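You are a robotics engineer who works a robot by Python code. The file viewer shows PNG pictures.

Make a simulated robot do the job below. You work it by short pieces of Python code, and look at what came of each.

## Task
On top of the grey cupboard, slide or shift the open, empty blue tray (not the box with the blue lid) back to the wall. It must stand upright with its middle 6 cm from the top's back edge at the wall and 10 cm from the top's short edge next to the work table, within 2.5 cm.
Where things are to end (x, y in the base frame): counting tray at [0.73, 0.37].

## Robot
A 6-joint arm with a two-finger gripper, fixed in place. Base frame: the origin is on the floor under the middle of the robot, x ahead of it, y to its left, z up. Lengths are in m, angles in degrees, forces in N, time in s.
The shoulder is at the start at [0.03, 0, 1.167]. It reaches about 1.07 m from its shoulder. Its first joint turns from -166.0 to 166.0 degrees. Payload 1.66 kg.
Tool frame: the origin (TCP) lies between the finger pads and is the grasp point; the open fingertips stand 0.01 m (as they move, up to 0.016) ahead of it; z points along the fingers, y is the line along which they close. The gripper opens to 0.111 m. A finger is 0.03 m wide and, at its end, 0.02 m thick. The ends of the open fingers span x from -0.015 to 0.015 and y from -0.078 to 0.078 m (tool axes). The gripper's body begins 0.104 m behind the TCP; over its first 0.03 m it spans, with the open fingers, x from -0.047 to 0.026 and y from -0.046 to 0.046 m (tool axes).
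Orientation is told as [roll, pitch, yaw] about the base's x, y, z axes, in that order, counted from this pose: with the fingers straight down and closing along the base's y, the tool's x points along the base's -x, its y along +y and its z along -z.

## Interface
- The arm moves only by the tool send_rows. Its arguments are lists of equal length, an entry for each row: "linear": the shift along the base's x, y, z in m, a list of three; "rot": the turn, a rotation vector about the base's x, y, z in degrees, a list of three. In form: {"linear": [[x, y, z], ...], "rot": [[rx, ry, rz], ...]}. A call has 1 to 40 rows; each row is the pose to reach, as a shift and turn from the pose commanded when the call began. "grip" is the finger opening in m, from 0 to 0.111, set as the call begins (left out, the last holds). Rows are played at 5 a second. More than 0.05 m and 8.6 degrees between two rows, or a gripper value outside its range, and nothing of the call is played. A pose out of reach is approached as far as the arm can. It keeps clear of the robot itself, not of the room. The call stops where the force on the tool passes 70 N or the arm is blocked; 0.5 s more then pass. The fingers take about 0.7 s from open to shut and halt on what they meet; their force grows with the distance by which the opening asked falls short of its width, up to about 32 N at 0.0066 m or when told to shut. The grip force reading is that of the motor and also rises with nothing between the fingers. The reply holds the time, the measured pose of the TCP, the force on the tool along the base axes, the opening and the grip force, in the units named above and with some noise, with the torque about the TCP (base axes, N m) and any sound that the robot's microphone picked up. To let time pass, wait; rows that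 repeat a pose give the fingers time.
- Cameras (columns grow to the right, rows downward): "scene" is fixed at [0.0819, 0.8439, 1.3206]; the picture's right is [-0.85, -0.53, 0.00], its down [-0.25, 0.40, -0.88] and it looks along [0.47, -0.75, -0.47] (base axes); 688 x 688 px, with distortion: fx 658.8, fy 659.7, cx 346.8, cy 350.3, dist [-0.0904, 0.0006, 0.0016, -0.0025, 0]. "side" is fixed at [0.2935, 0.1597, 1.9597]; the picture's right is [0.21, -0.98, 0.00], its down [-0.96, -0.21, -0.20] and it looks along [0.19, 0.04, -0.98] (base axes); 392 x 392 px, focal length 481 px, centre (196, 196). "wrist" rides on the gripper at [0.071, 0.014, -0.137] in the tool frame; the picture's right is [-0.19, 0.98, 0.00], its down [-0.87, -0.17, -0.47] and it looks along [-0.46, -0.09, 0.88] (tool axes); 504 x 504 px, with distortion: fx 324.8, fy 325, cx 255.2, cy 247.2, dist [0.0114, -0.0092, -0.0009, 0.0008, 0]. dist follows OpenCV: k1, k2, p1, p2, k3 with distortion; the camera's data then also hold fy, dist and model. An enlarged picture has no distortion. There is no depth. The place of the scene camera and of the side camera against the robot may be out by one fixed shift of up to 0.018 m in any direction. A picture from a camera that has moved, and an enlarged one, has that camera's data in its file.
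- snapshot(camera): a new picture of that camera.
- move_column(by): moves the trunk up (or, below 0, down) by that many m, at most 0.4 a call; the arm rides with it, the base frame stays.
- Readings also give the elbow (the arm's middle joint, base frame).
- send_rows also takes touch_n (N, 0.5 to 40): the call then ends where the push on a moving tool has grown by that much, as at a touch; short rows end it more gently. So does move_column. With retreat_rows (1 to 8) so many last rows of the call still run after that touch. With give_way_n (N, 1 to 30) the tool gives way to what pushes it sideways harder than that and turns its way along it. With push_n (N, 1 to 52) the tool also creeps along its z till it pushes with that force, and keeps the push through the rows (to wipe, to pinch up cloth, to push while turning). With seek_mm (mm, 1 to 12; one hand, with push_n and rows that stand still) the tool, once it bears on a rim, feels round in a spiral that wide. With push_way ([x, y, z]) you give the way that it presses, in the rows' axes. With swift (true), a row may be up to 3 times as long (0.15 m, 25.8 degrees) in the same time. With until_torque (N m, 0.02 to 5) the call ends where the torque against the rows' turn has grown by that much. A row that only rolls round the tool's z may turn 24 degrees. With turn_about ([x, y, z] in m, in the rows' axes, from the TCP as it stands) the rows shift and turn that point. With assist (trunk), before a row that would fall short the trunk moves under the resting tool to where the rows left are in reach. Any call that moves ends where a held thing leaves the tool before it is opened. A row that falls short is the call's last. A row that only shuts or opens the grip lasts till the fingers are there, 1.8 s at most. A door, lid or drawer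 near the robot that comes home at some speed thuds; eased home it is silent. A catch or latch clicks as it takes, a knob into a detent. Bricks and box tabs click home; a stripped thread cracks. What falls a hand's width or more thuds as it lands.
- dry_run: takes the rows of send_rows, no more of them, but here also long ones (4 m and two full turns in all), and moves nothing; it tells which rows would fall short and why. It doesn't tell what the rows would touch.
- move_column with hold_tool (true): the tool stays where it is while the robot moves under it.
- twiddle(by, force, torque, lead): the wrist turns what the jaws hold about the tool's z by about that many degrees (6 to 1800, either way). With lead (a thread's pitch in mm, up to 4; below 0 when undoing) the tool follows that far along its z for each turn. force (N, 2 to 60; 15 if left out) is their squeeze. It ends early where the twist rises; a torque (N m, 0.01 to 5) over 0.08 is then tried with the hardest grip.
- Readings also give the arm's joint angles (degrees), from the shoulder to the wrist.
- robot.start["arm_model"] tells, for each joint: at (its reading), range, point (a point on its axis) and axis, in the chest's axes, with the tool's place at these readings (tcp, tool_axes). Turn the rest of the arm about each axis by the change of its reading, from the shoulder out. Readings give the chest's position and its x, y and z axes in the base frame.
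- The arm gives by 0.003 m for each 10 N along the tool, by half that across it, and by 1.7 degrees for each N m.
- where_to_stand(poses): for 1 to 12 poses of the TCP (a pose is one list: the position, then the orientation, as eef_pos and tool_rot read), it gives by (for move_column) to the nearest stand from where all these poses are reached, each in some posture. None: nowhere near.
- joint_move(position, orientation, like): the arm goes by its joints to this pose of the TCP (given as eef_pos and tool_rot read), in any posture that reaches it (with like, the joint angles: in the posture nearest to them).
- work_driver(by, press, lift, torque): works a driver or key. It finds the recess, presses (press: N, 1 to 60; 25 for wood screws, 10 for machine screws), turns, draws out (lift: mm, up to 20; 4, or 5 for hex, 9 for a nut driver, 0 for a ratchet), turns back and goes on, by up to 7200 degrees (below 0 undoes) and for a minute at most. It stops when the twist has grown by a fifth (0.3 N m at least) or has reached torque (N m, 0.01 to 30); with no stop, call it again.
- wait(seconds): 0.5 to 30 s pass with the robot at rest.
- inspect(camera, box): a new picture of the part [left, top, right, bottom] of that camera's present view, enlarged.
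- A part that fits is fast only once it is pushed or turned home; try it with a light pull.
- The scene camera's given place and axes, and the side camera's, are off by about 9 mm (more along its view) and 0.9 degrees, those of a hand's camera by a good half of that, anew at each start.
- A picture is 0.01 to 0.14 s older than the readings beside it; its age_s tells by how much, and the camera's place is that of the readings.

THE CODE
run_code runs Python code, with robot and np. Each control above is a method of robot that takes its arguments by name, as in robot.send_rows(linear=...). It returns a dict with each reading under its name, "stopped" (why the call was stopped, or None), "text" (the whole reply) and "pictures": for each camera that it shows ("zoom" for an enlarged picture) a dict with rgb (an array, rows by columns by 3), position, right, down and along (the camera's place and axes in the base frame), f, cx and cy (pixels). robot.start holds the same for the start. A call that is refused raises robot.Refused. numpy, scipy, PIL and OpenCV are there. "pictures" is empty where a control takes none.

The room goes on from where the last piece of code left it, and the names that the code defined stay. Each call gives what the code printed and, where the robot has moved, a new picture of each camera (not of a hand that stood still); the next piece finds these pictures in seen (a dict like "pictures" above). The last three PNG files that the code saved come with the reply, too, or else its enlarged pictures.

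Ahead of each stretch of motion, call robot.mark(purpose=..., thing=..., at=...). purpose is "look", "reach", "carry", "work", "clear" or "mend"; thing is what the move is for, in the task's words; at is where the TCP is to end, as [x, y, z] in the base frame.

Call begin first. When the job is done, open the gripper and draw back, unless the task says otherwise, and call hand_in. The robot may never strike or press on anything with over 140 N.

Request:
begin()

```text
The code runs in /workdir/runs/start0.
time: 0.0
eef_pos: [0.3351, 0.2112, 1.1492]
tool_rot: [-0.1, 0.0, 0.0]
wrist_force: [-0.6, 0.1, 0.6]
moment: [-0.03, 0.0, -0.04]
finger_gap: 0.1108
grip_force: 0.1
joint angles: [-34.6, -6.8, 0.0, 114.0, 0.0, 90.0, 34.6]
elbow: [-0.0082, -0.0247, 1.5408]
trunk travel left (down, up): [-0.165, 0.425]
chest position: [0.0006, 0.0002, 1.1665]
chest axes: [[1.0, -0.0002, 0.0], [0.0002, 1.0, 0.0], [0.0, 0.0, 1.0]]
at 0 s; pictures: scene, wrist, side
```

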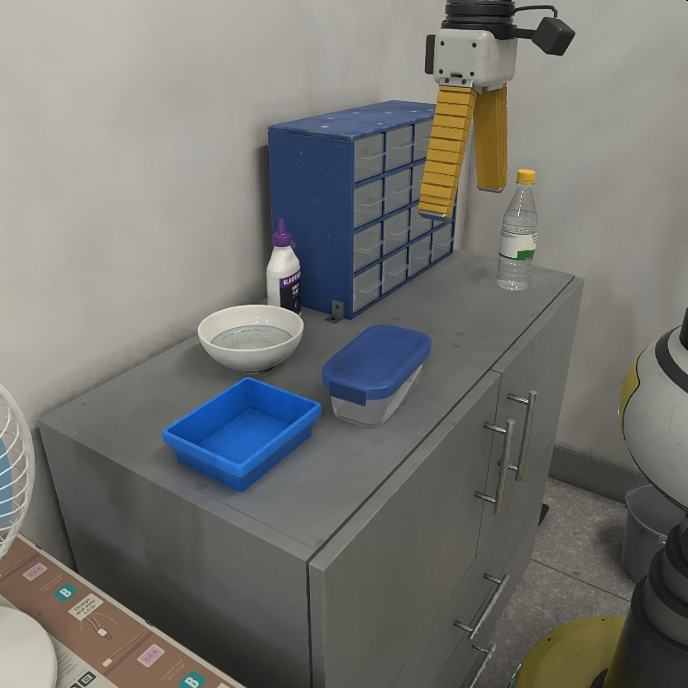

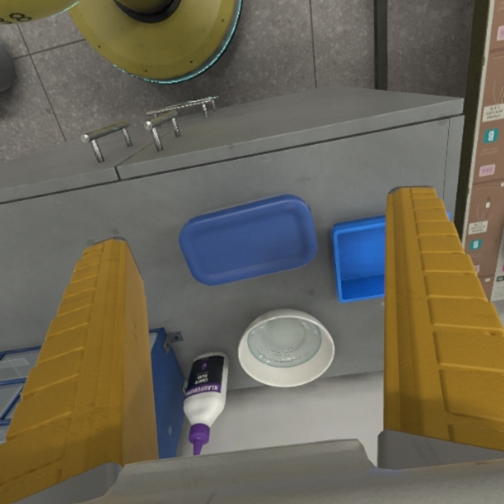

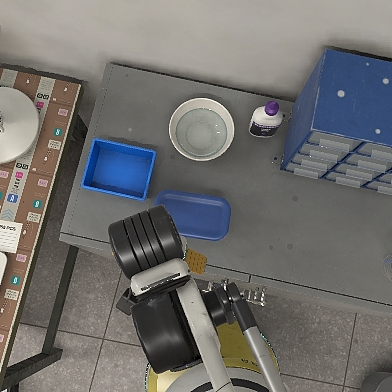

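```python
import numpy as np, cv2
from PIL import Image
s=robot.start
print(s.keys())
for k,v in s['pictures'].items():
    print(k,{a:(b if a!='rgb' else b.shape) for a,b in v.items()})
print(s['arm_model'])
z1=robot.inspect(camera='side',box=[50,50,260,260])
print(z1['text'])
print({a:(b if a!='rgb' else b.shape) for a,b in z1['pictures']['zoom'].items()})
z2=robot.inspect(camera='scene',box=[20,270,360,610])
print({a:(b if a!='rgb' else b.shape) for a,b in z2['pictures']['zoom'].items()})
```

```text
dict_keys(['stopped', 'text', 'time', 'eef_pos', 'tool_rot', 'wrist_force', 'moment', 'finger_gap', 'grip_force', 'joint angles', 'elbow', 'trunk travel left (down, up)', 'chest position', 'chest axes', 'pictures', 'arm_model'])
scene {'position': array([0.0819, 0.8439, 1.3206]), 'right': array([-0.8477, -0.5305,  0.    ]), 'down': array([-0.2514,  0.4018, -0.8805]), 'along': array([ 0.4671, -0.7464, -0.474 ]), 'f': 658.8, 'cx': 346.8, 'cy': 350.3, 'fy': 659.7, 'dist': array([-0.0904,  0.0006,  0.0016, -0.0025,  0.    ]), 'model': 'radial', 'age_s': 0.1, 'rgb': (688, 688, 3)}
wrist {'position': array([0.2636, 0.2243, 1.2848]), 'right': array([1.908e-01, 9.816e-01, 1.000e-04]), 'down': array([ 0.8649, -0.1682,  0.473 ]), 'along': array([ 0.4642, -0.0901, -0.8811]), 'f': 324.8, 'cx': 255.2, 'cy': 247.2, 'fy': 325.0, 'dist': array([ 0.0114, -0.0092, -0.0009,  0.0008,  0.    ]), 'model': 'radial', 'age_s': 0.113, 'rgb': (504, 504, 3)}
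side {'position': array([0.2935, 0.1597, 1.9597]), 'right': array([ 0.2105, -0.9776,  0.    ]), 'down': array([-0.9586, -0.2064, -0.196 ]), 'along': array([ 0.1916,  0.0413, -0.9806]), 'f': 481.3, 'cx': 196.0, 'cy': 196.0, 'age_s': 0.089, 'rgb': (392, 392, 3)}
{'at': [-34.57, -6.83, 0.0, 113.97, 0.0, 90.0, 34.58], 'range': [[-164.0, 164.0], [-52.0, 84.0], [0.0, 0.0], [28.0, 167.0], [-164.0, 164.0], [-115.0, 115.0], [-172.0, 172.0]], 'point': [[0.03, 0.0, -0.1675], [0.03, 0.0, 0.0], [0.019, -0.0076, 0.1115], [-0.0067, -0.0253, 0.3717], [0.2534, 0.1539, 0.2314], [0.3357, 0.2107, 0.2314], [0.3357, 0.2107, 0.1664]], 'axis': [[0.0, 0.0, -1.0], [0.0, 0.0, 0.0], [0.0, 0.0, 0.0], [0.0, 0.0, 0.0], [0.8234, 0.5674, 0.0], [-0.5674, 0.8234, 0.0], [0.0001, 0.0, -1.0]], 'slides': [False, False, False, False, False, False, False], 'tcp': [0.3358, 0.2107, -0.0185], 'tool_axes': [[-1.0, 0.0002, -0.0001], [0.0003, 1.0, 0.0], [0.0001, 0.0, -1.0]]}
1.87 times; it has an f, cx and cy of its own
{'position': array([0.2935, 0.1597, 1.9597]), 'right': array([ 0.2105, -0.9776,  0.    ]), 'down': array([-0.9586, -0.2064, -0.196 ]), 'along': array([ 0.1916,  0.0413, -0.9806]), 'f': 898.4, 'cx': 272.5, 'cy': 272.5, 'age_s': 0.089, 'rgb': (392, 392, 3)}
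{'position': array([0.0819, 0.8439, 1.3206]), 'right': array([-0.8477, -0.5305,  0.    ]), 'down': array([-0.2514,  0.4018, -0.8805]), 'along': array([ 0.4671, -0.7464, -0.474 ]), 'f': 1289.5, 'cx': 661.2, 'cy': 161.9, 'age_s': 0.1, 'rgb': (688, 688, 3)}
at 0 s; pictures: 002_zoom.png, 003_zoom.png
```

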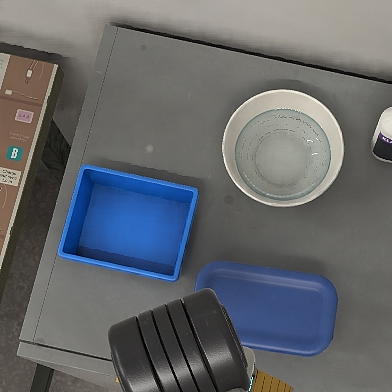

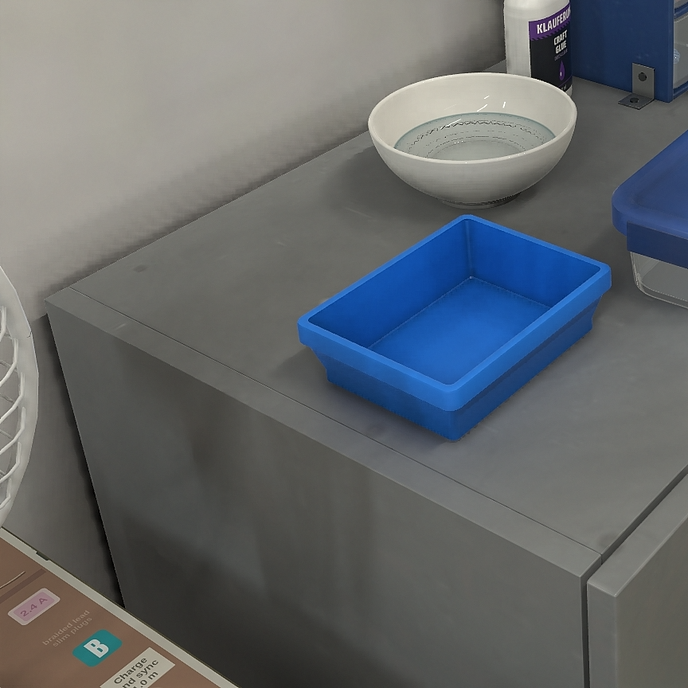

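```python
def ray(p,u,v):
    fy=p.get('fy',p['f'])
    if 'dist' in p:
        K=np.array([[p['f'],0,p['cx']],[0,fy,p['cy']],[0,0,1]])
        x,y=cv2.undistortPoints(np.array([[[u,v]]],float),K,np.array(p['dist'],float))[0,0]
    else:
        x,y=(u-p['cx'])/p['f'],(v-p['cy'])/fy
    d=np.array(p['along'])+x*np.array(p['right'])+y*np.array(p['down'])
    return np.array(p['position']),d/np.linalg.norm(d)
def tri(*rs):
    A=np.zeros((3,3));b=np.zeros(3)
    for o,d in rs:
        M=np.eye(3)-np.outer(d,d);A+=M;b+=M@o
    P=np.linalg.solve(A,b)
    return P,[np.linalg.norm(np.cross(P-o,d)) for o,d in rs]
def onz(p,u,v,z):
    o,d=ray(p,u,v);return o+d*(z-o[2])/d[2]
def proj(p,P):
    q=np.array(P)-p['position'];x=q@p['right']/(q@p['along']);y=q@p['down']/(q@p['along'])
    if 'dist' in p:
        k1,k2,p1,p2,k3=p['dist'];r2=x*x+y*y;k=1+k1*r2+k2*r2*r2
        x,y=x*k+2*p1*x*y+p2*(r2+2*x*x),y*k+p1*(r2+2*y*y)+2*p2*x*y
    return np.array([p['cx']+p['f']*x,p['cy']+p.get('fy',p['f'])*y])
def save(p,name,k=2):
    im=Image.fromarray(p['rgb']);im.resize((im.width*k,im.height*k),Image.BICUBIC).save(name)
a=robot.inspect(camera='side',box=[70,120,170,220])['pictures']['zoom']
b=robot.inspect(camera='scene',box=[150,340,335,525])['pictures']['zoom']
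c=robot.inspect(camera='wrist',box=[270,60,504,400])['pictures']['zoom']
save(a,'a.png',2);save(b,'b.png',1);save(c,'c.png',2)
for p in (a,b,c):print({a:(b if a!='rgb' else b.shape) for a,b in p.items()})
```

```text
{'position': array([0.2935, 0.1597, 1.9597]), 'right': array([ 0.2105, -0.9776,  0.    ]), 'down': array([-0.9586, -0.2064, -0.196 ]), 'along': array([ 0.1916,  0.0413, -0.9806]), 'f': 1886.6, 'cx': 493.9, 'cy': 297.9, 'age_s': 0.089, 'rgb': (392, 392, 3)}
{'position': array([0.0819, 0.8439, 1.3206]), 'right': array([-0.8477, -0.5305,  0.    ]), 'down': array([-0.2514,  0.4018, -0.8805]), 'along': array([ 0.4671, -0.7464, -0.474 ]), 'f': 2420.8, 'cx': 731.1, 'cy': 38.9, 'age_s': 0.1, 'rgb': (688, 688, 3)}
{'position': array([0.2636, 0.2243, 1.2848]), 'right': array([1.908e-01, 9.816e-01, 1.000e-04]), 'down': array([ 0.8649, -0.1682,  0.473 ]), 'along': array([ 0.4642, -0.0901, -0.8811]), 'f': 483.1, 'cx': 117.1, 'cy': 277.0, 'age_s': 0.113, 'rgb': (504, 504, 3)}
at 0 s; pictures: a.png, b.png, c.png
```

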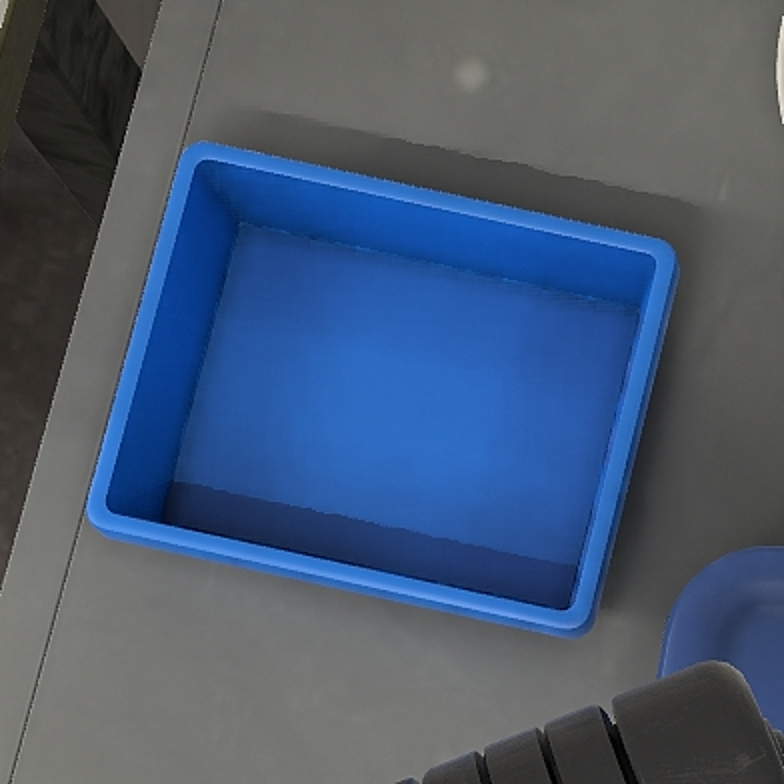

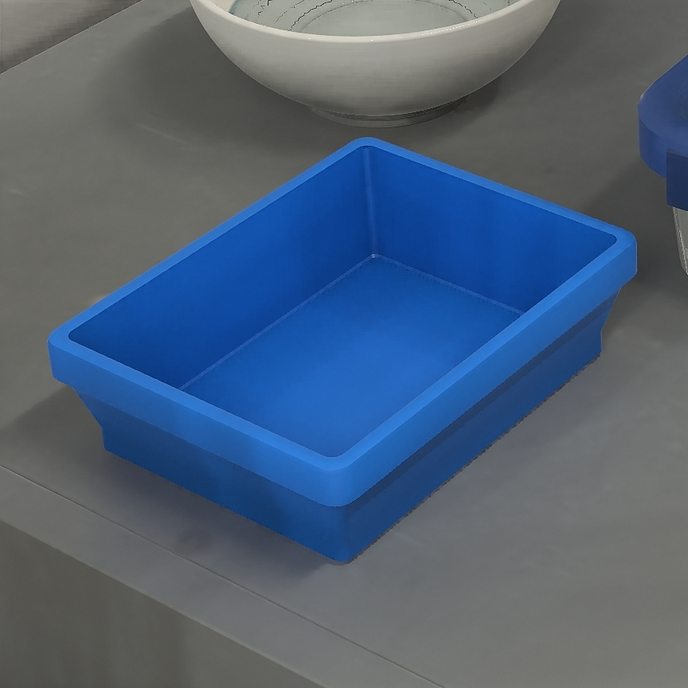

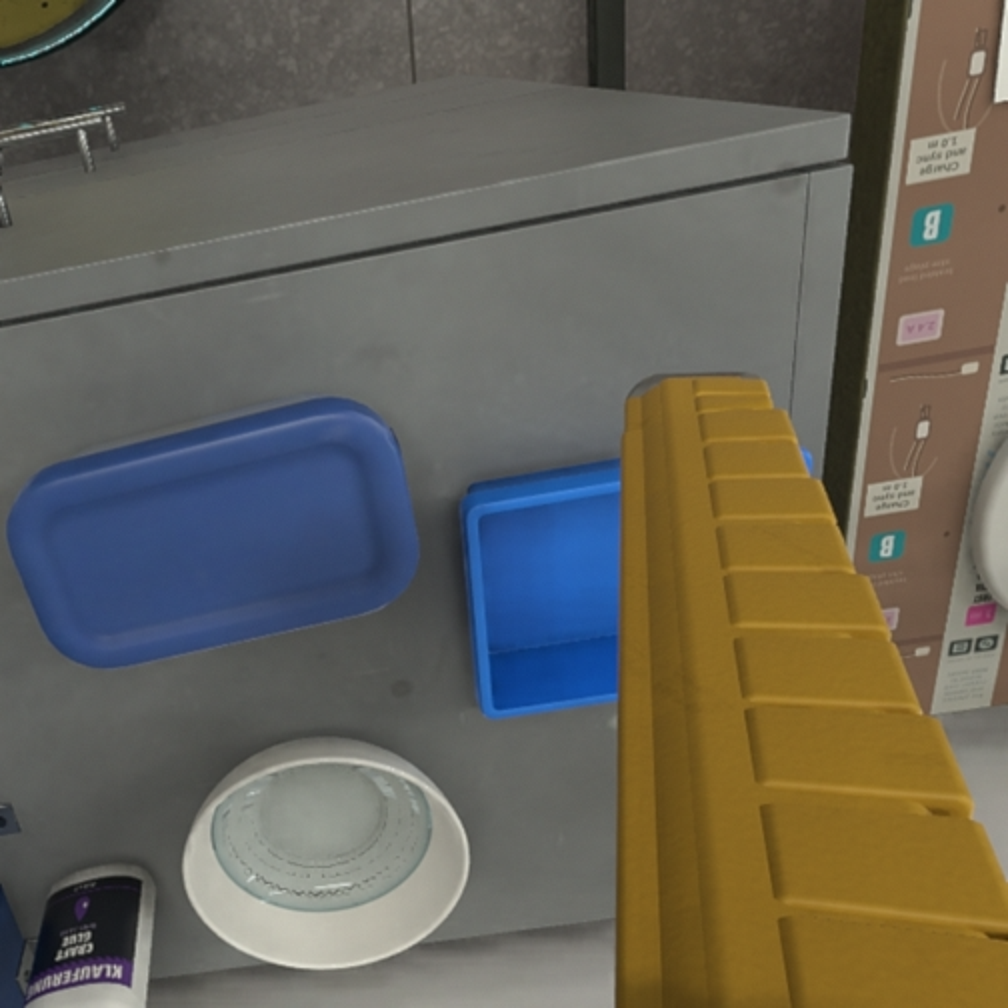

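```python
Z1=z1['pictures']['zoom'];Z2=z2['pictures']['zoom']
h=lambda u,v:((u-.5)/2,(v-.5)/2)
pts={'BL':[(a,h(196,158)),(b,(63,336))],
'BR':[(a,h(660,254)),(b,(367,143)),(c,h(492,711))],
'FR':[(a,h(575,614)),(b,(621,237)),(c,h(478,516))],
'FL':[(a,h(103,513)),(b,(332,461))],
'floorBR':[(a,h(638,304)),(b,(374,256))],
'cupBL':[(Z1,(107,24)),(Z2,(46,299))],
'cupFL':[(Z1,(20,341)),(Z2,(582,576)),(c,h(852,165))],
'spot':[(Z1,(143,47)),(Z2,(140,268))],
'spot2':[(Z1,(229,200)),(c,h(402,688))],
}
for k,v in pts.items():
    rs=[ray(p,*uv) for p,uv in v]
    P,e=tri(*rs);print(k,P.round(4),np.round(e,4))
    if len(rs)==3:
        for i,j in((0,1),(0,2),(1,2)):
            P,e=tri(rs[i],rs[j]);print('   ',i,j,P.round(4),np.round(e,4))
```

```text
BL [0.5711 0.4521 0.9046] [0.0087 0.0087]
BR [0.5762 0.3049 0.8968] [0.0153 0.0084 0.0116]
    0 1 [0.5708 0.3138 0.9018] [0.0097 0.0097]
    0 2 [0.5813 0.3071 0.8956] [0.0129 0.0129]
    1 2 [0.5803 0.2939 0.8892] [0.0043 0.0043]
FR [0.468  0.3061 0.8947] [0.0138 0.0068 0.0111]
    0 1 [0.4634 0.315  0.9006] [0.0079 0.0079]
    0 2 [0.4731 0.3083 0.8899] [0.012 0.012]
    1 2 [0.4709 0.2956 0.8874] [0.0033 0.0033]
FL [0.4642 0.4536 0.9029] [0.0071 0.0071]
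floorBR [0.5644 0.3225 0.8631] [0.01 0.01]
cupBL [0.7799 0.4818 0.8613] [0.0108 0.0108]
cupFL [0.3589 0.4822 0.8475] [0.0125 0.0047 0.01  ]
    0 1 [0.3543 0.4891 0.8594] [0.0053 0.0053]
    0 2 [0.3691 0.5107 0.7842] [0.0066 0.0066]
    1 2 [0.3606 0.4738 0.8417] [0.0012 0.0012]
spot [0.7575 0.4278 0.8626] [0.0108 0.0108]
spot2 [0.5869 0.2667 0.8603] [0.013 0.013]
at 0 s; pictures: none, as the robot has not moved
```

```python
d=robot.inspect(camera='scene',box=[400,120,530,250])['pictures']['zoom']
e=robot.inspect(camera='side',box=[90,45,250,205])['pictures']['zoom']
f=robot.inspect(camera='wrist',box=[0,0,504,504])['pictures']['zoom']
save(d,'d.png',1);save(e,'e.png',2);save(f,'f.png',2)
for p in (d,e,f):print({a:(b if a!='rgb' else b.shape) for a,b in p.items()})
```

```text
{'position': array([0.0819, 0.8439, 1.3206]), 'right': array([-0.8477, -0.5305,  0.    ]), 'down': array([-0.2514,  0.4018, -0.8805]), 'along': array([ 0.4671, -0.7464, -0.474 ]), 'f': 3364.3, 'cx': -271.6, 'cy': 1201.3, 'age_s': 0.1, 'rgb': (688, 688, 3)}
{'position': array([0.2935, 0.1597, 1.9597]), 'right': array([ 0.2105, -0.9776,  0.    ]), 'down': array([-0.9586, -0.2064, -0.196 ]), 'along': array([ 0.1916,  0.0413, -0.9806]), 'f': 1179.1, 'cx': 259.7, 'cy': 370.0, 'age_s': 0.089, 'rgb': (392, 392, 3)}
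{'position': array([0.2636, 0.2243, 1.2848]), 'right': array([1.908e-01, 9.816e-01, 1.000e-04]), 'down': array([ 0.8649, -0.1682,  0.473 ]), 'along': array([ 0.4642, -0.0901, -0.8811]), 'f': 324.4, 'cx': 255.8, 'cy': 246.3, 'age_s': 0.113, 'rgb': (504, 504, 3)}
at 0 s; pictures: d.png, e.png, f.png
```

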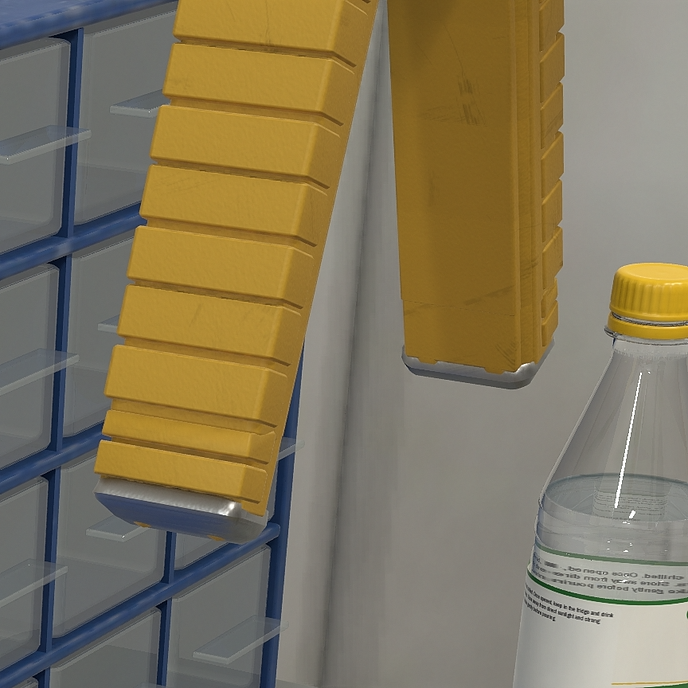

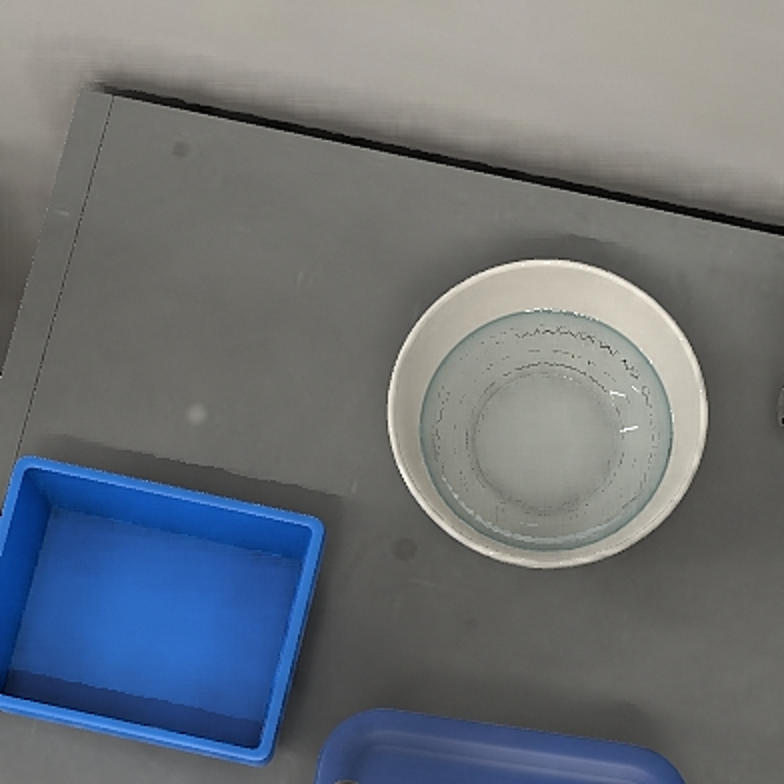

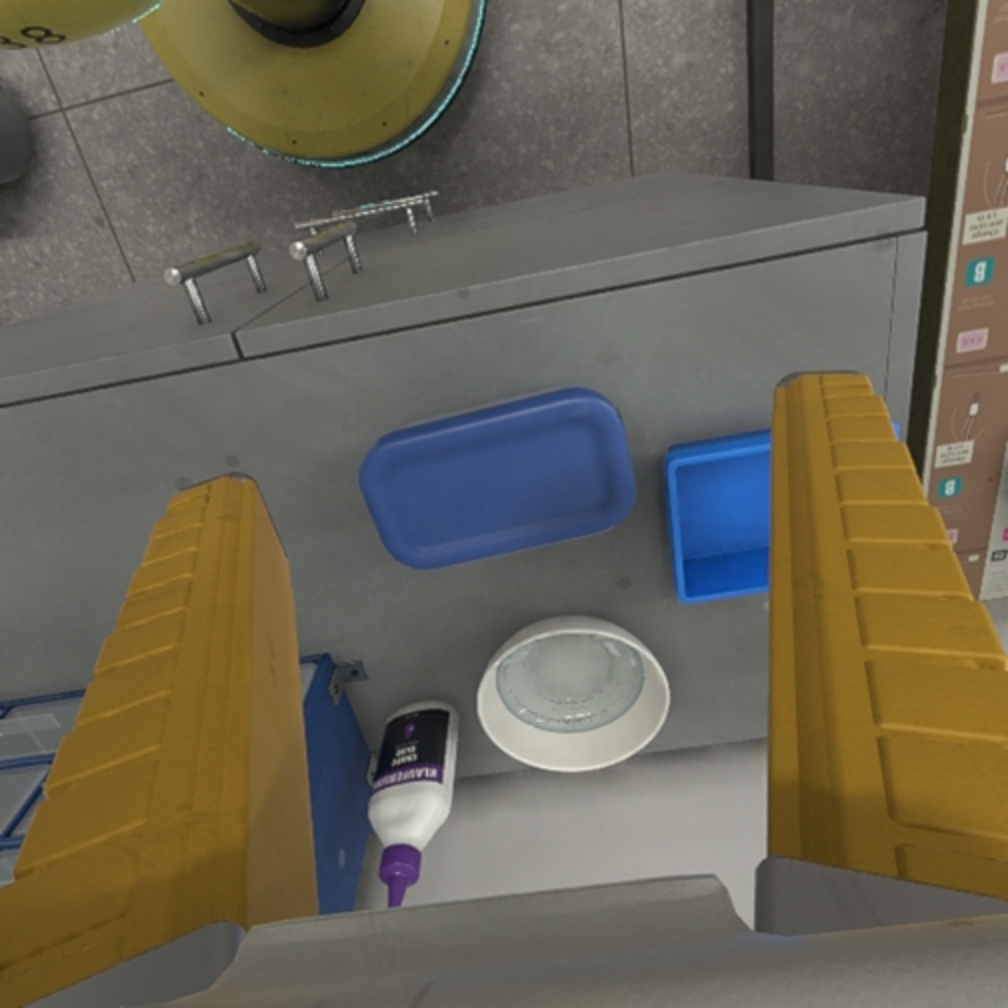

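```python
from scipy.optimize import least_squares
from scipy.spatial.transform import Rotation as R
SC,SI,WR=[s['pictures'][k] for k in('scene','side','wrist')]
def adj(p,x):
    q=dict(p);M=R.from_rotvec(x[3:6]).as_matrix()
    q['position']=p['position']+x[:3]
    for k in('right','down','along'):q[k]=M@p[k]
    return q
# name: (level, [(cam index, pic, uv)])  cam 0 scene,1 side,2 wrist
obs={'BL':('rim',[(1,a,h(196,158)),(0,b,(63,336))]),
'BR':('rim',[(1,a,h(660,254)),(0,b,(367,143)),(2,c,h(492,711))]),
'FR':('rim',[(1,a,h(575,614)),(0,b,(621,237)),(2,c,h(478,516))]),
'FL':('rim',[(1,a,h(103,513)),(0,b,(332,461))]),
'cupBL':('top',[(1,e,h(80,88)),(0,Z2,(46,299))]),
'seamB':('top',[(1,e,h(113,96)),(0,Z2,(69,287))]),
'cupFL':('top',[(1,Z1,(20,341)),(0,Z2,(582,576)),(2,c,h(852,165))]),
'seamF':('top',[(1,Z1,(33,343)),(0,Z2,(601,555)),(2,c,h(809,173))]),
'spot':('top',[(1,e,h(181,149)),(0,Z2,(140,268))]),
'spot2':('top',[(1,e,h(404,548)),(2,c,h(402,688))]),
'hole':('top',[(1,SI,(275,158)),(0,Z2,(635,102)),(2,f,h(352,673))]),
'doorgap':('top',[(0,SC,(491,370)),(2,f,h(241,359))]),
}
tcp0=np.array(s['eef_pos'])
known=[(0,d,(178,522),tcp0+[0,.066,-.008]),(0,d,(478,360),tcp0+[0,-.066,-.008]),
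       (2,f,h(822,373),tcp0+[-.015,.066,-.007]),(2,f,h(214,480),tcp0+[-.015,-.066,-.007])]
def solve(obs,known):
    names=list(obs)
    x0=np.r_[np.zeros(21),.85,.895,np.concatenate([tri(*[ray(p,*uv) for _,p,uv in obs[n][1]])[0][:2] for n in names])]
    def cams(x):
        C=x[:18].reshape(3,6).copy();C[0,:3]+=x[18:21];C[1,:3]+=x[18:21];return C
    def res(x):
        C=cams(x);r=[]
        for i,n in enumerate(names):
            P=np.r_[x[23+2*i:25+2*i],x[21] if obs[n][0]=='top' else x[22]]
            for ci,p,uv in obs[n][1]:
                r+=list((proj(adj(p,C[ci]),P)-uv)/p['f']/(.0012 if ci<2 else .002))
        for ci,p,uv,P in known:
            r+=list((proj(adj(p,C[ci]),P)-uv)/p['f']*np.linalg.norm(P-p['position'])/.002)
        sg=np.r_[[.007]*3,[.012]*3,[.007]*3,[.012]*3,[.004]*3,[.007]*3,[.008]*3]
        return np.r_[r,x[:21]/sg]
    o=least_squares(res,x0);x=o.x;cov=np.linalg.inv(o.jac.T@o.jac);sd=np.sqrt(np.diag(cov))
    print('cost',o.cost,'top',x[21].round(4),sd[21].round(4),'rim',x[22].round(4))
    P={n:x[23+2*i:25+2*i] for i,n in enumerate(names)}
    for i,n in enumerate(names):print(n,P[n].round(4),sd[23+2*i:25+2*i].round(4))
    print(cams(x).round(4))
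    return cams(x),x[21],x[22],P
for k in known:print(proj(k[1],k[3]).round(1),k[2])
C,zt,zr,P=solve(obs,known)
print('tray',np.mean([P[k] for k in('BL','BR','FR','FL')],0))
E=adj(e,C[1]);F=adj(f,C[2])
for z in (zt+.05,zt+.06):
  print('bowl',[onz(E,*h(*uv),z).round(3) for uv in((389,413),(708,413),(548,259),(548,568),(393,380))])
  print('bowlW',[onz(F,*h(*uv),z).round(3) for uv in((670,690),(477,700),(570,616),(575,771))])
print('back edge',[onz(E,*h(*uv),zt).round(4) for uv in((113,96),(450,167),(780,235))],[onz(F,*h(*uv),zt).round(4) for uv in((765,738),(460,779))])
print('box',[onz(F,*h(*uv),zt+.06).round(3) for uv in((636,490),(620,410),(610,530))])
A=adj(a,C[1]);print('outer',[onz(A,*h(*uv),zr).round(4) for uv in((186,138),(681,242),(590,632),(83,523))])
```

```text
[190.4 484.7] (178, 522)
[452.6 336. ] (478, 360)
[394.1 185.7] (410.75, 186.25)
[119.3 235.5] (106.75, 239.75)
cost 16.206972321732565 top 0.8485 0.0039 rim 0.8938
BL [0.5784 0.4314] [0.0035 0.0029]
BR [0.5767 0.2927] [0.0032 0.0023]
FR [0.4681 0.2937] [0.0023 0.002 ]
FL [0.4696 0.4324] [0.0026 0.0027]
cupBL [0.79   0.4641] [0.0057 0.0037]
seamB [0.7896 0.4473] [0.0057 0.0036]
cupFL [0.3592 0.4668] [0.0021 0.0028]
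seamF [0.3594 0.4501] [0.002  0.0027]
spot [0.7693 0.4073] [0.0054 0.0034]
spot2 [0.5878 0.254 ] [0.0036 0.0024]
hole [0.6362 0.011 ] [0.0043 0.0038]
doorgap [0.3534 0.0224] [0.002  0.0034]
[[-0.0036 -0.0149 -0.0001 -0.0036 -0.      0.018 ]
 [-0.0044 -0.0088 -0.0016 -0.015  -0.0002 -0.0096]
 [ 0.0025 -0.0023 -0.0085  0.0067  0.0039 -0.0005]]
tray [0.52321394 0.36254069]
bowl [array([0.638, 0.27 , 0.898]), array([0.669, 0.123, 0.898]), array([0.729, 0.212, 0.898]), array([0.579, 0.181, 0.898]), array([0.654, 0.271, 0.898])]
bowlW [array([0.66 , 0.274, 0.898]), array([0.64 , 0.123, 0.898]), array([0.572, 0.208, 0.898]), array([0.737, 0.187, 0.898])]
bowl [array([0.635, 0.268, 0.908]), array([0.665, 0.123, 0.908]), array([0.725, 0.211, 0.908]), array([0.577, 0.181, 0.908]), array([0.651, 0.27 , 0.908])]
bowlW [array([0.649, 0.273, 0.908]), array([0.63 , 0.126, 0.908]), array([0.563, 0.208, 0.908]), array([0.725, 0.188, 0.908])]
back edge [array([0.7896, 0.4471, 0.8485]), array([0.7874, 0.2726, 0.8485]), array([0.7861, 0.1032, 0.8485])] [array([0.79  , 0.3638, 0.8485]), array([0.7885, 0.0712, 0.8485])]
box [array([0.471, 0.265, 0.908]), array([0.415, 0.261, 0.908]), array([0.498, 0.245, 0.908])]
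outer [array([0.5838, 0.436 , 0.8938]), array([0.5826, 0.2871, 0.8938]), array([0.464 , 0.2875, 0.8938]), array([0.4654, 0.437 , 0.8938])]
at 0 s; pictures: none, as the robot has not moved
```

```python
way=np.array([[.43,.363,.95],[.435,.363,.882],[.655,.369,.882],[.62,.369,1.03]])
r=robot.dry_run(linear=(way-tcp0).tolist(),rot=[[0,0,0]]*4)
print(r['text'])
```

```text
every row is in reach
at 0 s; pictures: scene, wrist, side
```

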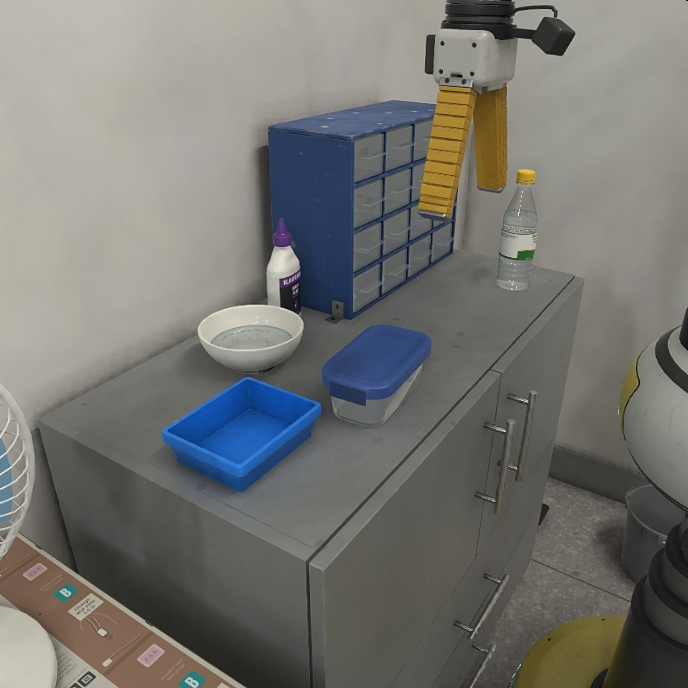

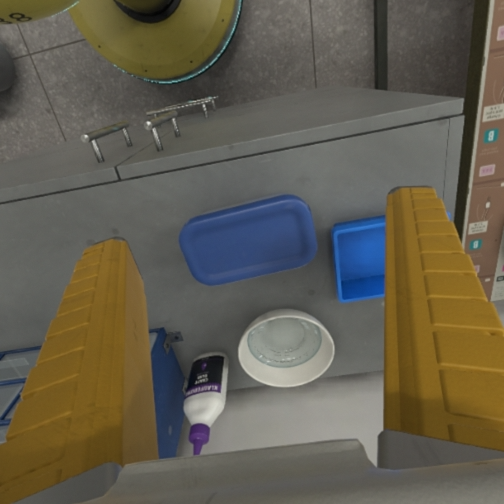

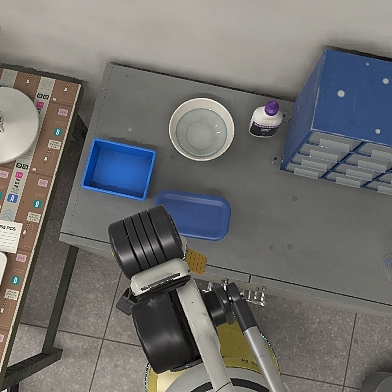

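```python
cmd=tcp0.copy()
def bez(ctrl,n):
    ctrl=np.array(ctrl,float);out=[]
    for t in np.linspace(0,1,n+1)[1:]:
        t=t*t*(3-2*t);q=ctrl
        while len(q)>1:q=q[:-1]*(1-t)+q[1:]*t
        out.append(q[0])
    return np.array(out)
def play(path,**kw):
    global cmd
    r=robot.send_rows(linear=(path-cmd).tolist(),rot=[[0,0,0]]*len(path),**kw)
    cmd=path[-1].copy() if not r['stopped'] else np.array(r['eef_pos'])
    print(r['text']);return r
g=np.array([.428,.363,.925])
robot.mark(purpose='reach',thing='open blue tray',at=g.tolist())
r1=play(bez([cmd,[.415,.36,1.06],g],13),grip=.075)
```

```text
time: 3.0
eef_pos: [0.4284, 0.3607, 0.9255]
tool_rot: [-0.1, 0.0, 0.0]
wrist_force: [-0.4, -0.6, 1.1]
moment: [0.02, 0.02, -0.01]
finger_gap: 0.0749
grip_force: 0.1
joint angles: [-42.1, 39.3, 0.0, 144.7, 0.0, 90.0, 42.2]
elbow: [0.2073, 0.1601, 1.4574]
joints allow a turn about the tool's z of: [130.0, -210.0]
trunk travel left (down, up): [-0.165, 0.425]
chest position: [0.0006, 0.0003, 1.1665]
chest axes: [[1.0, 0.0, 0.0], [0.0, 1.0, -0.0001], [0.0, 0.0001, 1.0]]
at 3 s; pictures: scene, wrist, side
```

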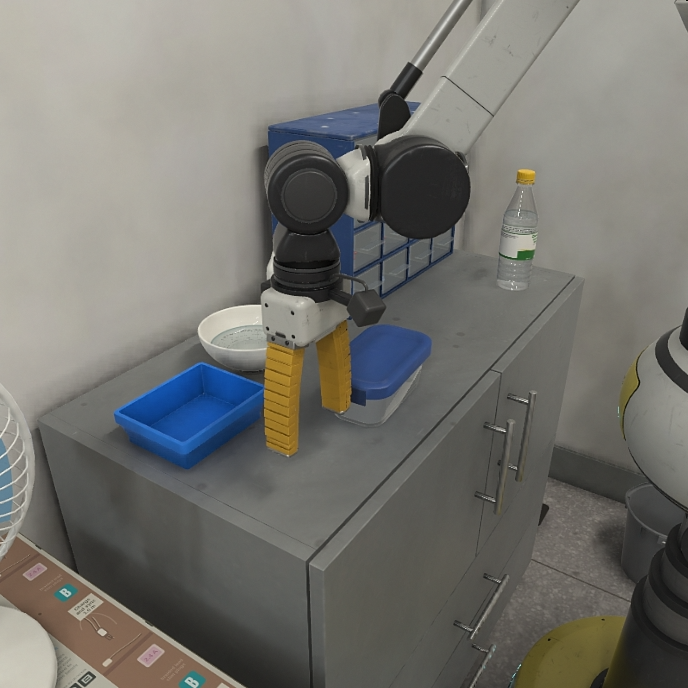

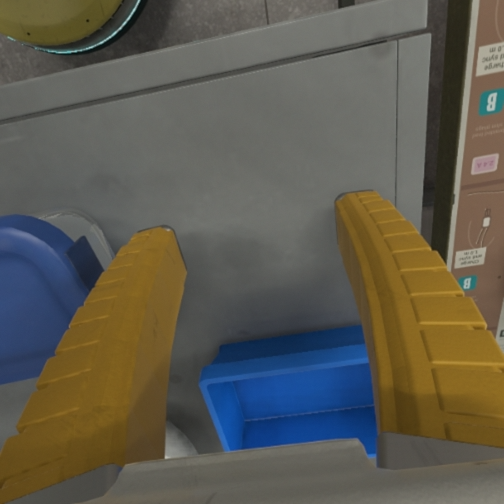

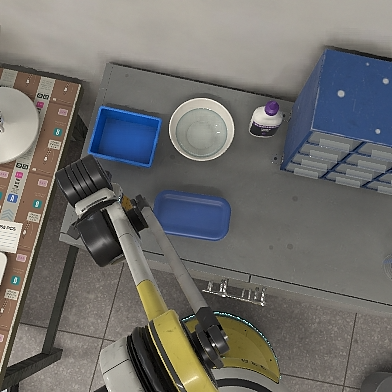

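```python
a2=robot.inspect(camera='side',box=[76,80,186,190])['pictures']['zoom']
b2=robot.inspect(camera='scene',box=[100,270,370,540])['pictures']['zoom']
rr=robot.inspect(camera='wrist',box=[0,0,504,504]);c2=rr['pictures']['zoom']
save(a2,'a.png',2);save(b2,'b.png',2);save(c2,'c.png',2)
print(rr['text'])
for p in (a2,b2,c2):print({a:(b if a!='rgb' else b.shape) for a,b in p.items()})
```

```text
1.00 times; it has an f, cx and cy of its own
{'position': array([0.2935, 0.1597, 1.9597]), 'right': array([ 0.2105, -0.9776,  0.    ]), 'down': array([-0.9586, -0.2064, -0.196 ]), 'along': array([ 0.1916,  0.0413, -0.9806]), 'f': 1715.1, 'cx': 427.6, 'cy': 413.4, 'age_s': 0.098, 'rgb': (392, 392, 3)}
{'position': array([0.0819, 0.8439, 1.3206]), 'right': array([-0.8477, -0.5305,  0.    ]), 'down': array([-0.2514,  0.4018, -0.8805]), 'along': array([ 0.4671, -0.7464, -0.474 ]), 'f': 1652.0, 'cx': 629.0, 'cy': 204.5, 'age_s': 0.108, 'rgb': (688, 688, 3)}
{'position': array([0.3566, 0.3742, 1.0617]), 'right': array([0.1907, 0.9816, 0.0016]), 'down': array([ 0.8653, -0.1688,  0.472 ]), 'along': array([ 0.4636, -0.0885, -0.8817]), 'f': 324.4, 'cx': 255.8, 'cy': 246.3, 'age_s': 0.088, 'rgb': (504, 504, 3)}
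at 3 s; pictures: a.png, b.png, c.png
```

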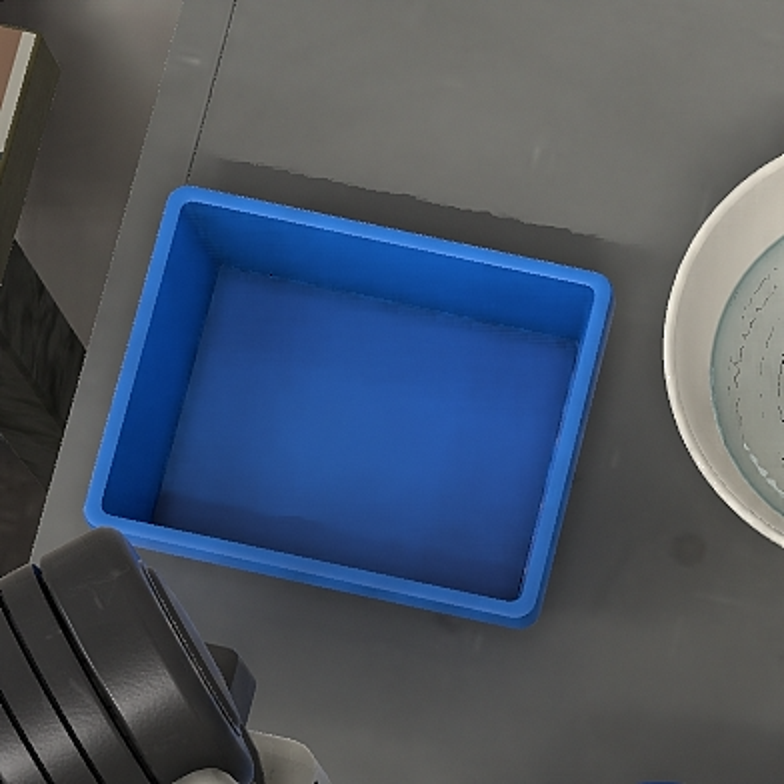

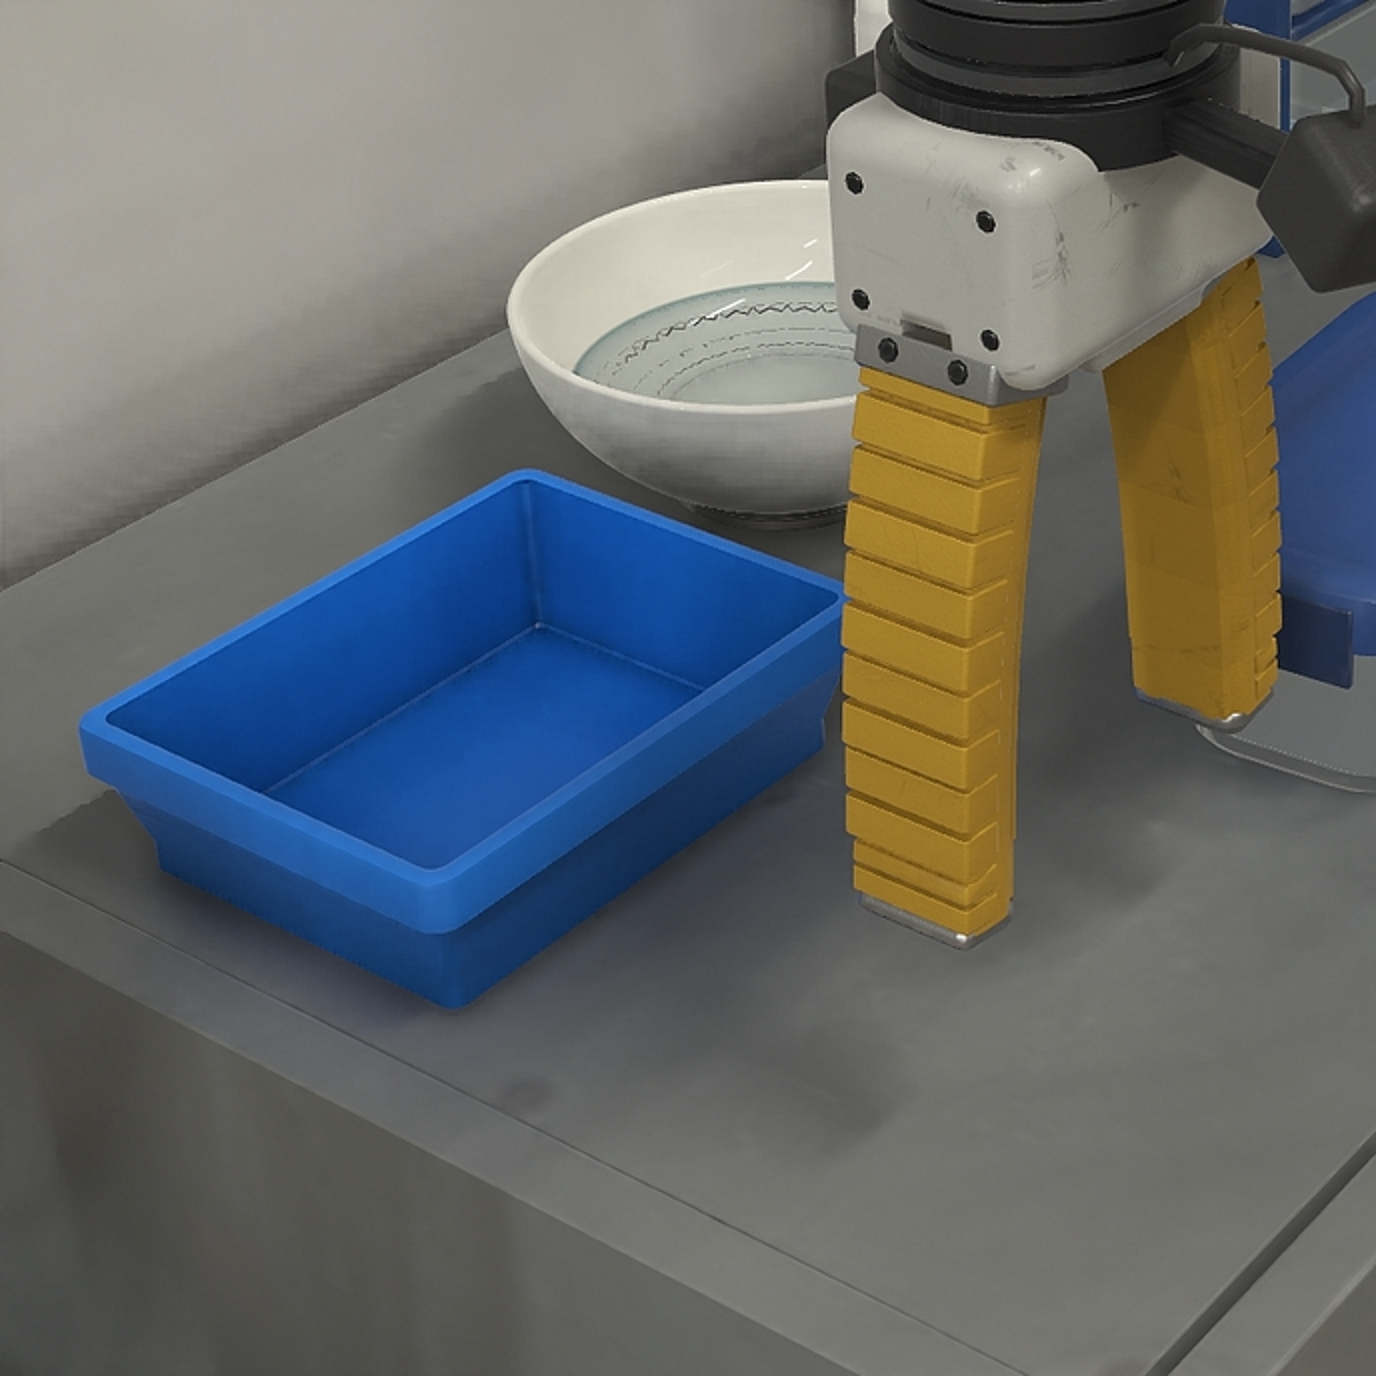

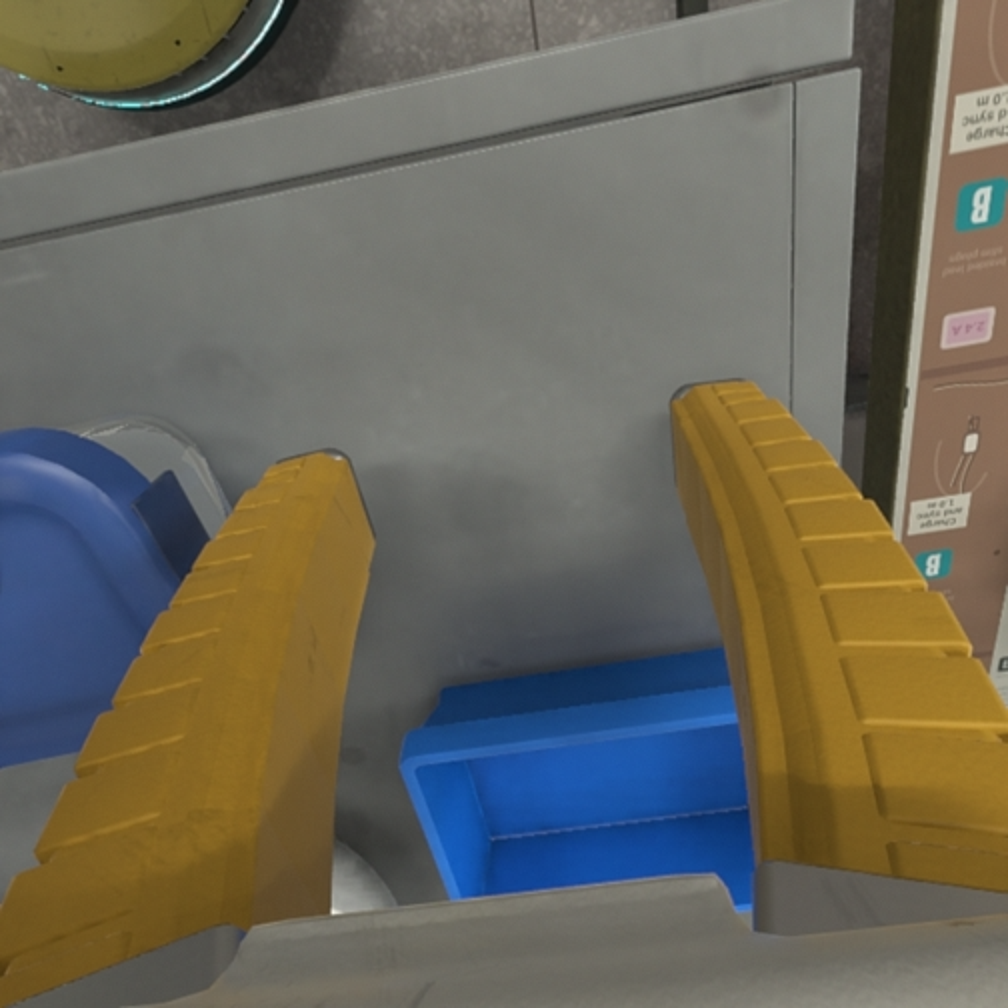

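```python
obs['cupFL'][1].append((2,c2,h(861,69)))
obs['seamF'][1].append((2,c2,h(795,83)))
obs.update({'BL2':('rim',[(1,a2,h(182,199)),(0,b2,h(98,720))]),
'BR2':('rim',[(1,a2,h(596,285)),(0,b2,h(526,476))]),
'FR2':('rim',[(1,a2,h(521,604)),(0,b2,h(845,595)),(2,c2,h(411,768))]),
'FL2':('rim',[(1,a2,h(100,513)),(0,b2,h(430,873))])})
tcp1=np.array(r1['eef_pos'])
known2=known[:2]+[(0,b2,h(936,918),tcp1+[0,.049,-.012]),(0,b2,h(1205,700),tcp1+[0,-.049,-.012])]
C,zt,zr,P=solve(obs,known2)
print('tray',np.mean([P[k+'2'] for k in('BL','BR','FR','FL')],0))
v=P['BL2']+P['FL2']-P['BR2']-P['FR2'];print('yaw',np.degrees(np.arctan2(-v[0],v[1])))
A=adj(a2,C[1]);print('outer',[onz(A,*h(*uv),zr).round(4) for uv in((173,182),(616,274),(535,620),(81,523))])
print('bowl',onz(A,*h(668,318),zt+.057))
W=adj(c2,C[2]);print([onz(W,*h(*uv),zr).round(4) for uv in((420,757),(735,713))])
for k in known2:print(proj(adj(k[1],C[0]),k[3]).round(1),k[2])
```

```text
cost 14.62356269340829 top 0.8517 0.0024 rim 0.8964
BL [0.5753 0.4354] [0.0026 0.0026]
BR [0.5741 0.2964] [0.0024 0.0028]
FR [0.4656 0.2972] [0.0021 0.0027]
FL [0.4666 0.4362] [0.0022 0.0026]
cupBL [0.7861 0.4685] [0.0037 0.003 ]
seamB [0.7858 0.4517] [0.0037 0.003 ]
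cupFL [0.3559 0.4709] [0.0018 0.0025]
seamF [0.3559 0.4537] [0.0018 0.0025]
spot [0.7656 0.4117] [0.0036 0.003 ]
spot2 [0.5847 0.2578] [0.0027 0.0029]
hole [0.6334 0.0153] [0.0033 0.0034]
doorgap [0.3512 0.0254] [0.0023 0.0034]
BL2 [0.6534 0.4396] [0.0029 0.0027]
BR2 [0.6527 0.3005] [0.0029 0.0029]
FR2 [0.5435 0.3018] [0.0026 0.0029]
FL2 [0.5448 0.4401] [0.0025 0.0026]
[[-0.0069 -0.0118  0.0011 -0.0052 -0.0006  0.0197]
 [-0.0059 -0.0069  0.0005 -0.0134  0.001  -0.0076]
 [ 0.001  -0.0011 -0.0039  0.0104  0.0074  0.0024]]
tray [0.59863525 0.37050337]
yaw -0.4128998285994675
outer [array([0.6593, 0.4441, 0.8964]), array([0.6585, 0.2956, 0.8964]), array([0.5396, 0.2957, 0.8964]), array([0.5409, 0.4451, 0.8964])]
bowl [0.64314971 0.27437258 0.90871867]
[array([0.5387, 0.3067, 0.8964]), array([0.5393, 0.4178, 0.8964])]
[191.8 520.2] (178, 522)
[467.1 370.2] (478, 360)
[468.3 457.3] (467.75, 458.75)
[602.4 347.7] (602.25, 349.75)
at 3 s; pictures: none, as the robot has not moved
```

```python
g=np.array([.512,.372,.882])
robot.mark(purpose='reach',thing='open blue tray',at=g.tolist())
r2=play(bez([cmd,[.46,.371,.886],g],7))
```

```text
time: 4.9
eef_pos: [0.5125, 0.371, 0.8818]
tool_rot: [-0.1, 0.1, 0.0]
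wrist_force: [-0.2, 0.2, -0.2]
moment: [0.02, 0.03, -0.01]
finger_gap: 0.0749
grip_force: 1.0
joint angles: [-37.5, 51.3, 0.0, 141.3, 0.0, 90.0, 37.5]
elbow: [0.2629, 0.1786, 1.3974]
joints allow a turn about the tool's z of: [130.0, -210.0]
trunk travel left (down, up): [-0.165, 0.425]
chest position: [0.0006, 0.0002, 1.1665]
chest axes: [[1.0, 0.0, 0.0], [0.0, 1.0, 0.0], [0.0, 0.0, 1.0]]
at 5 s; pictures: scene, wrist, side
```

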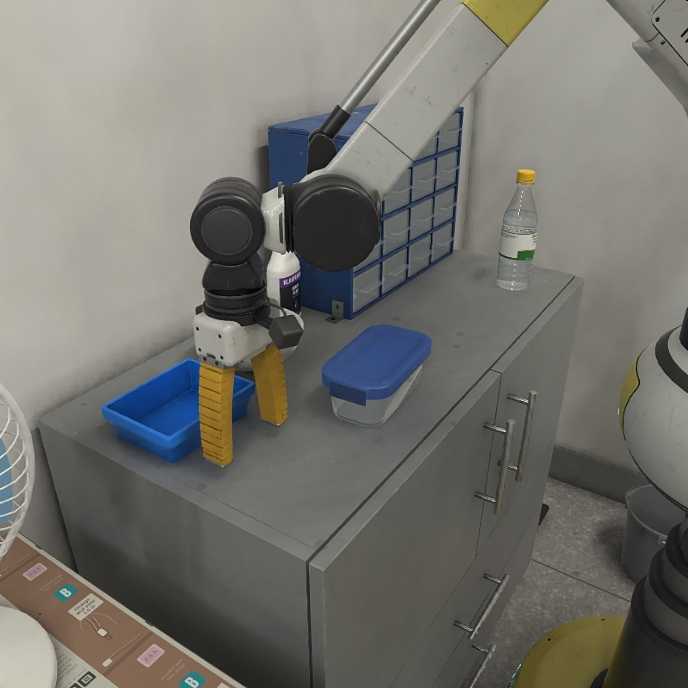

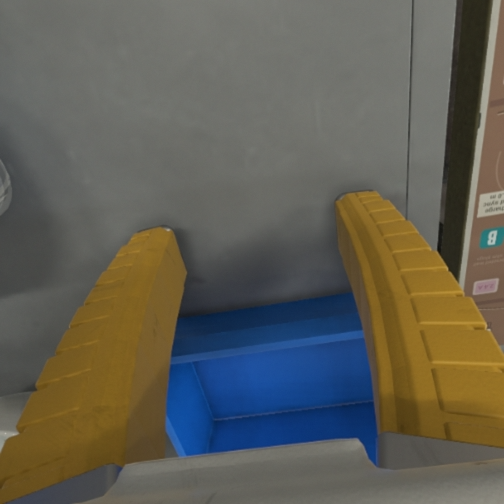

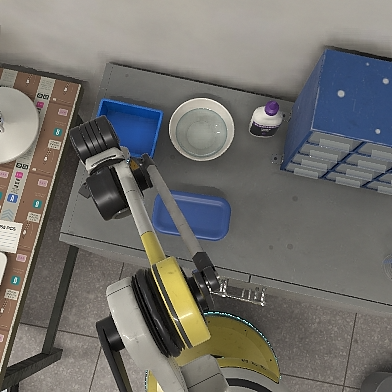

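```python
a3=robot.inspect(camera='side',box=[76,70,186,180])['pictures']['zoom']
b3=robot.inspect(camera='scene',box=[90,300,300,510])['pictures']['zoom']
c3=robot.inspect(camera='wrist',box=[0,0,504,504])['pictures']['zoom']
save(a3,'a.png',2);save(b3,'b.png',1);save(c3,'c.png',2)
```

```text
at 5 s; pictures: a.png, b.png, c.png
```

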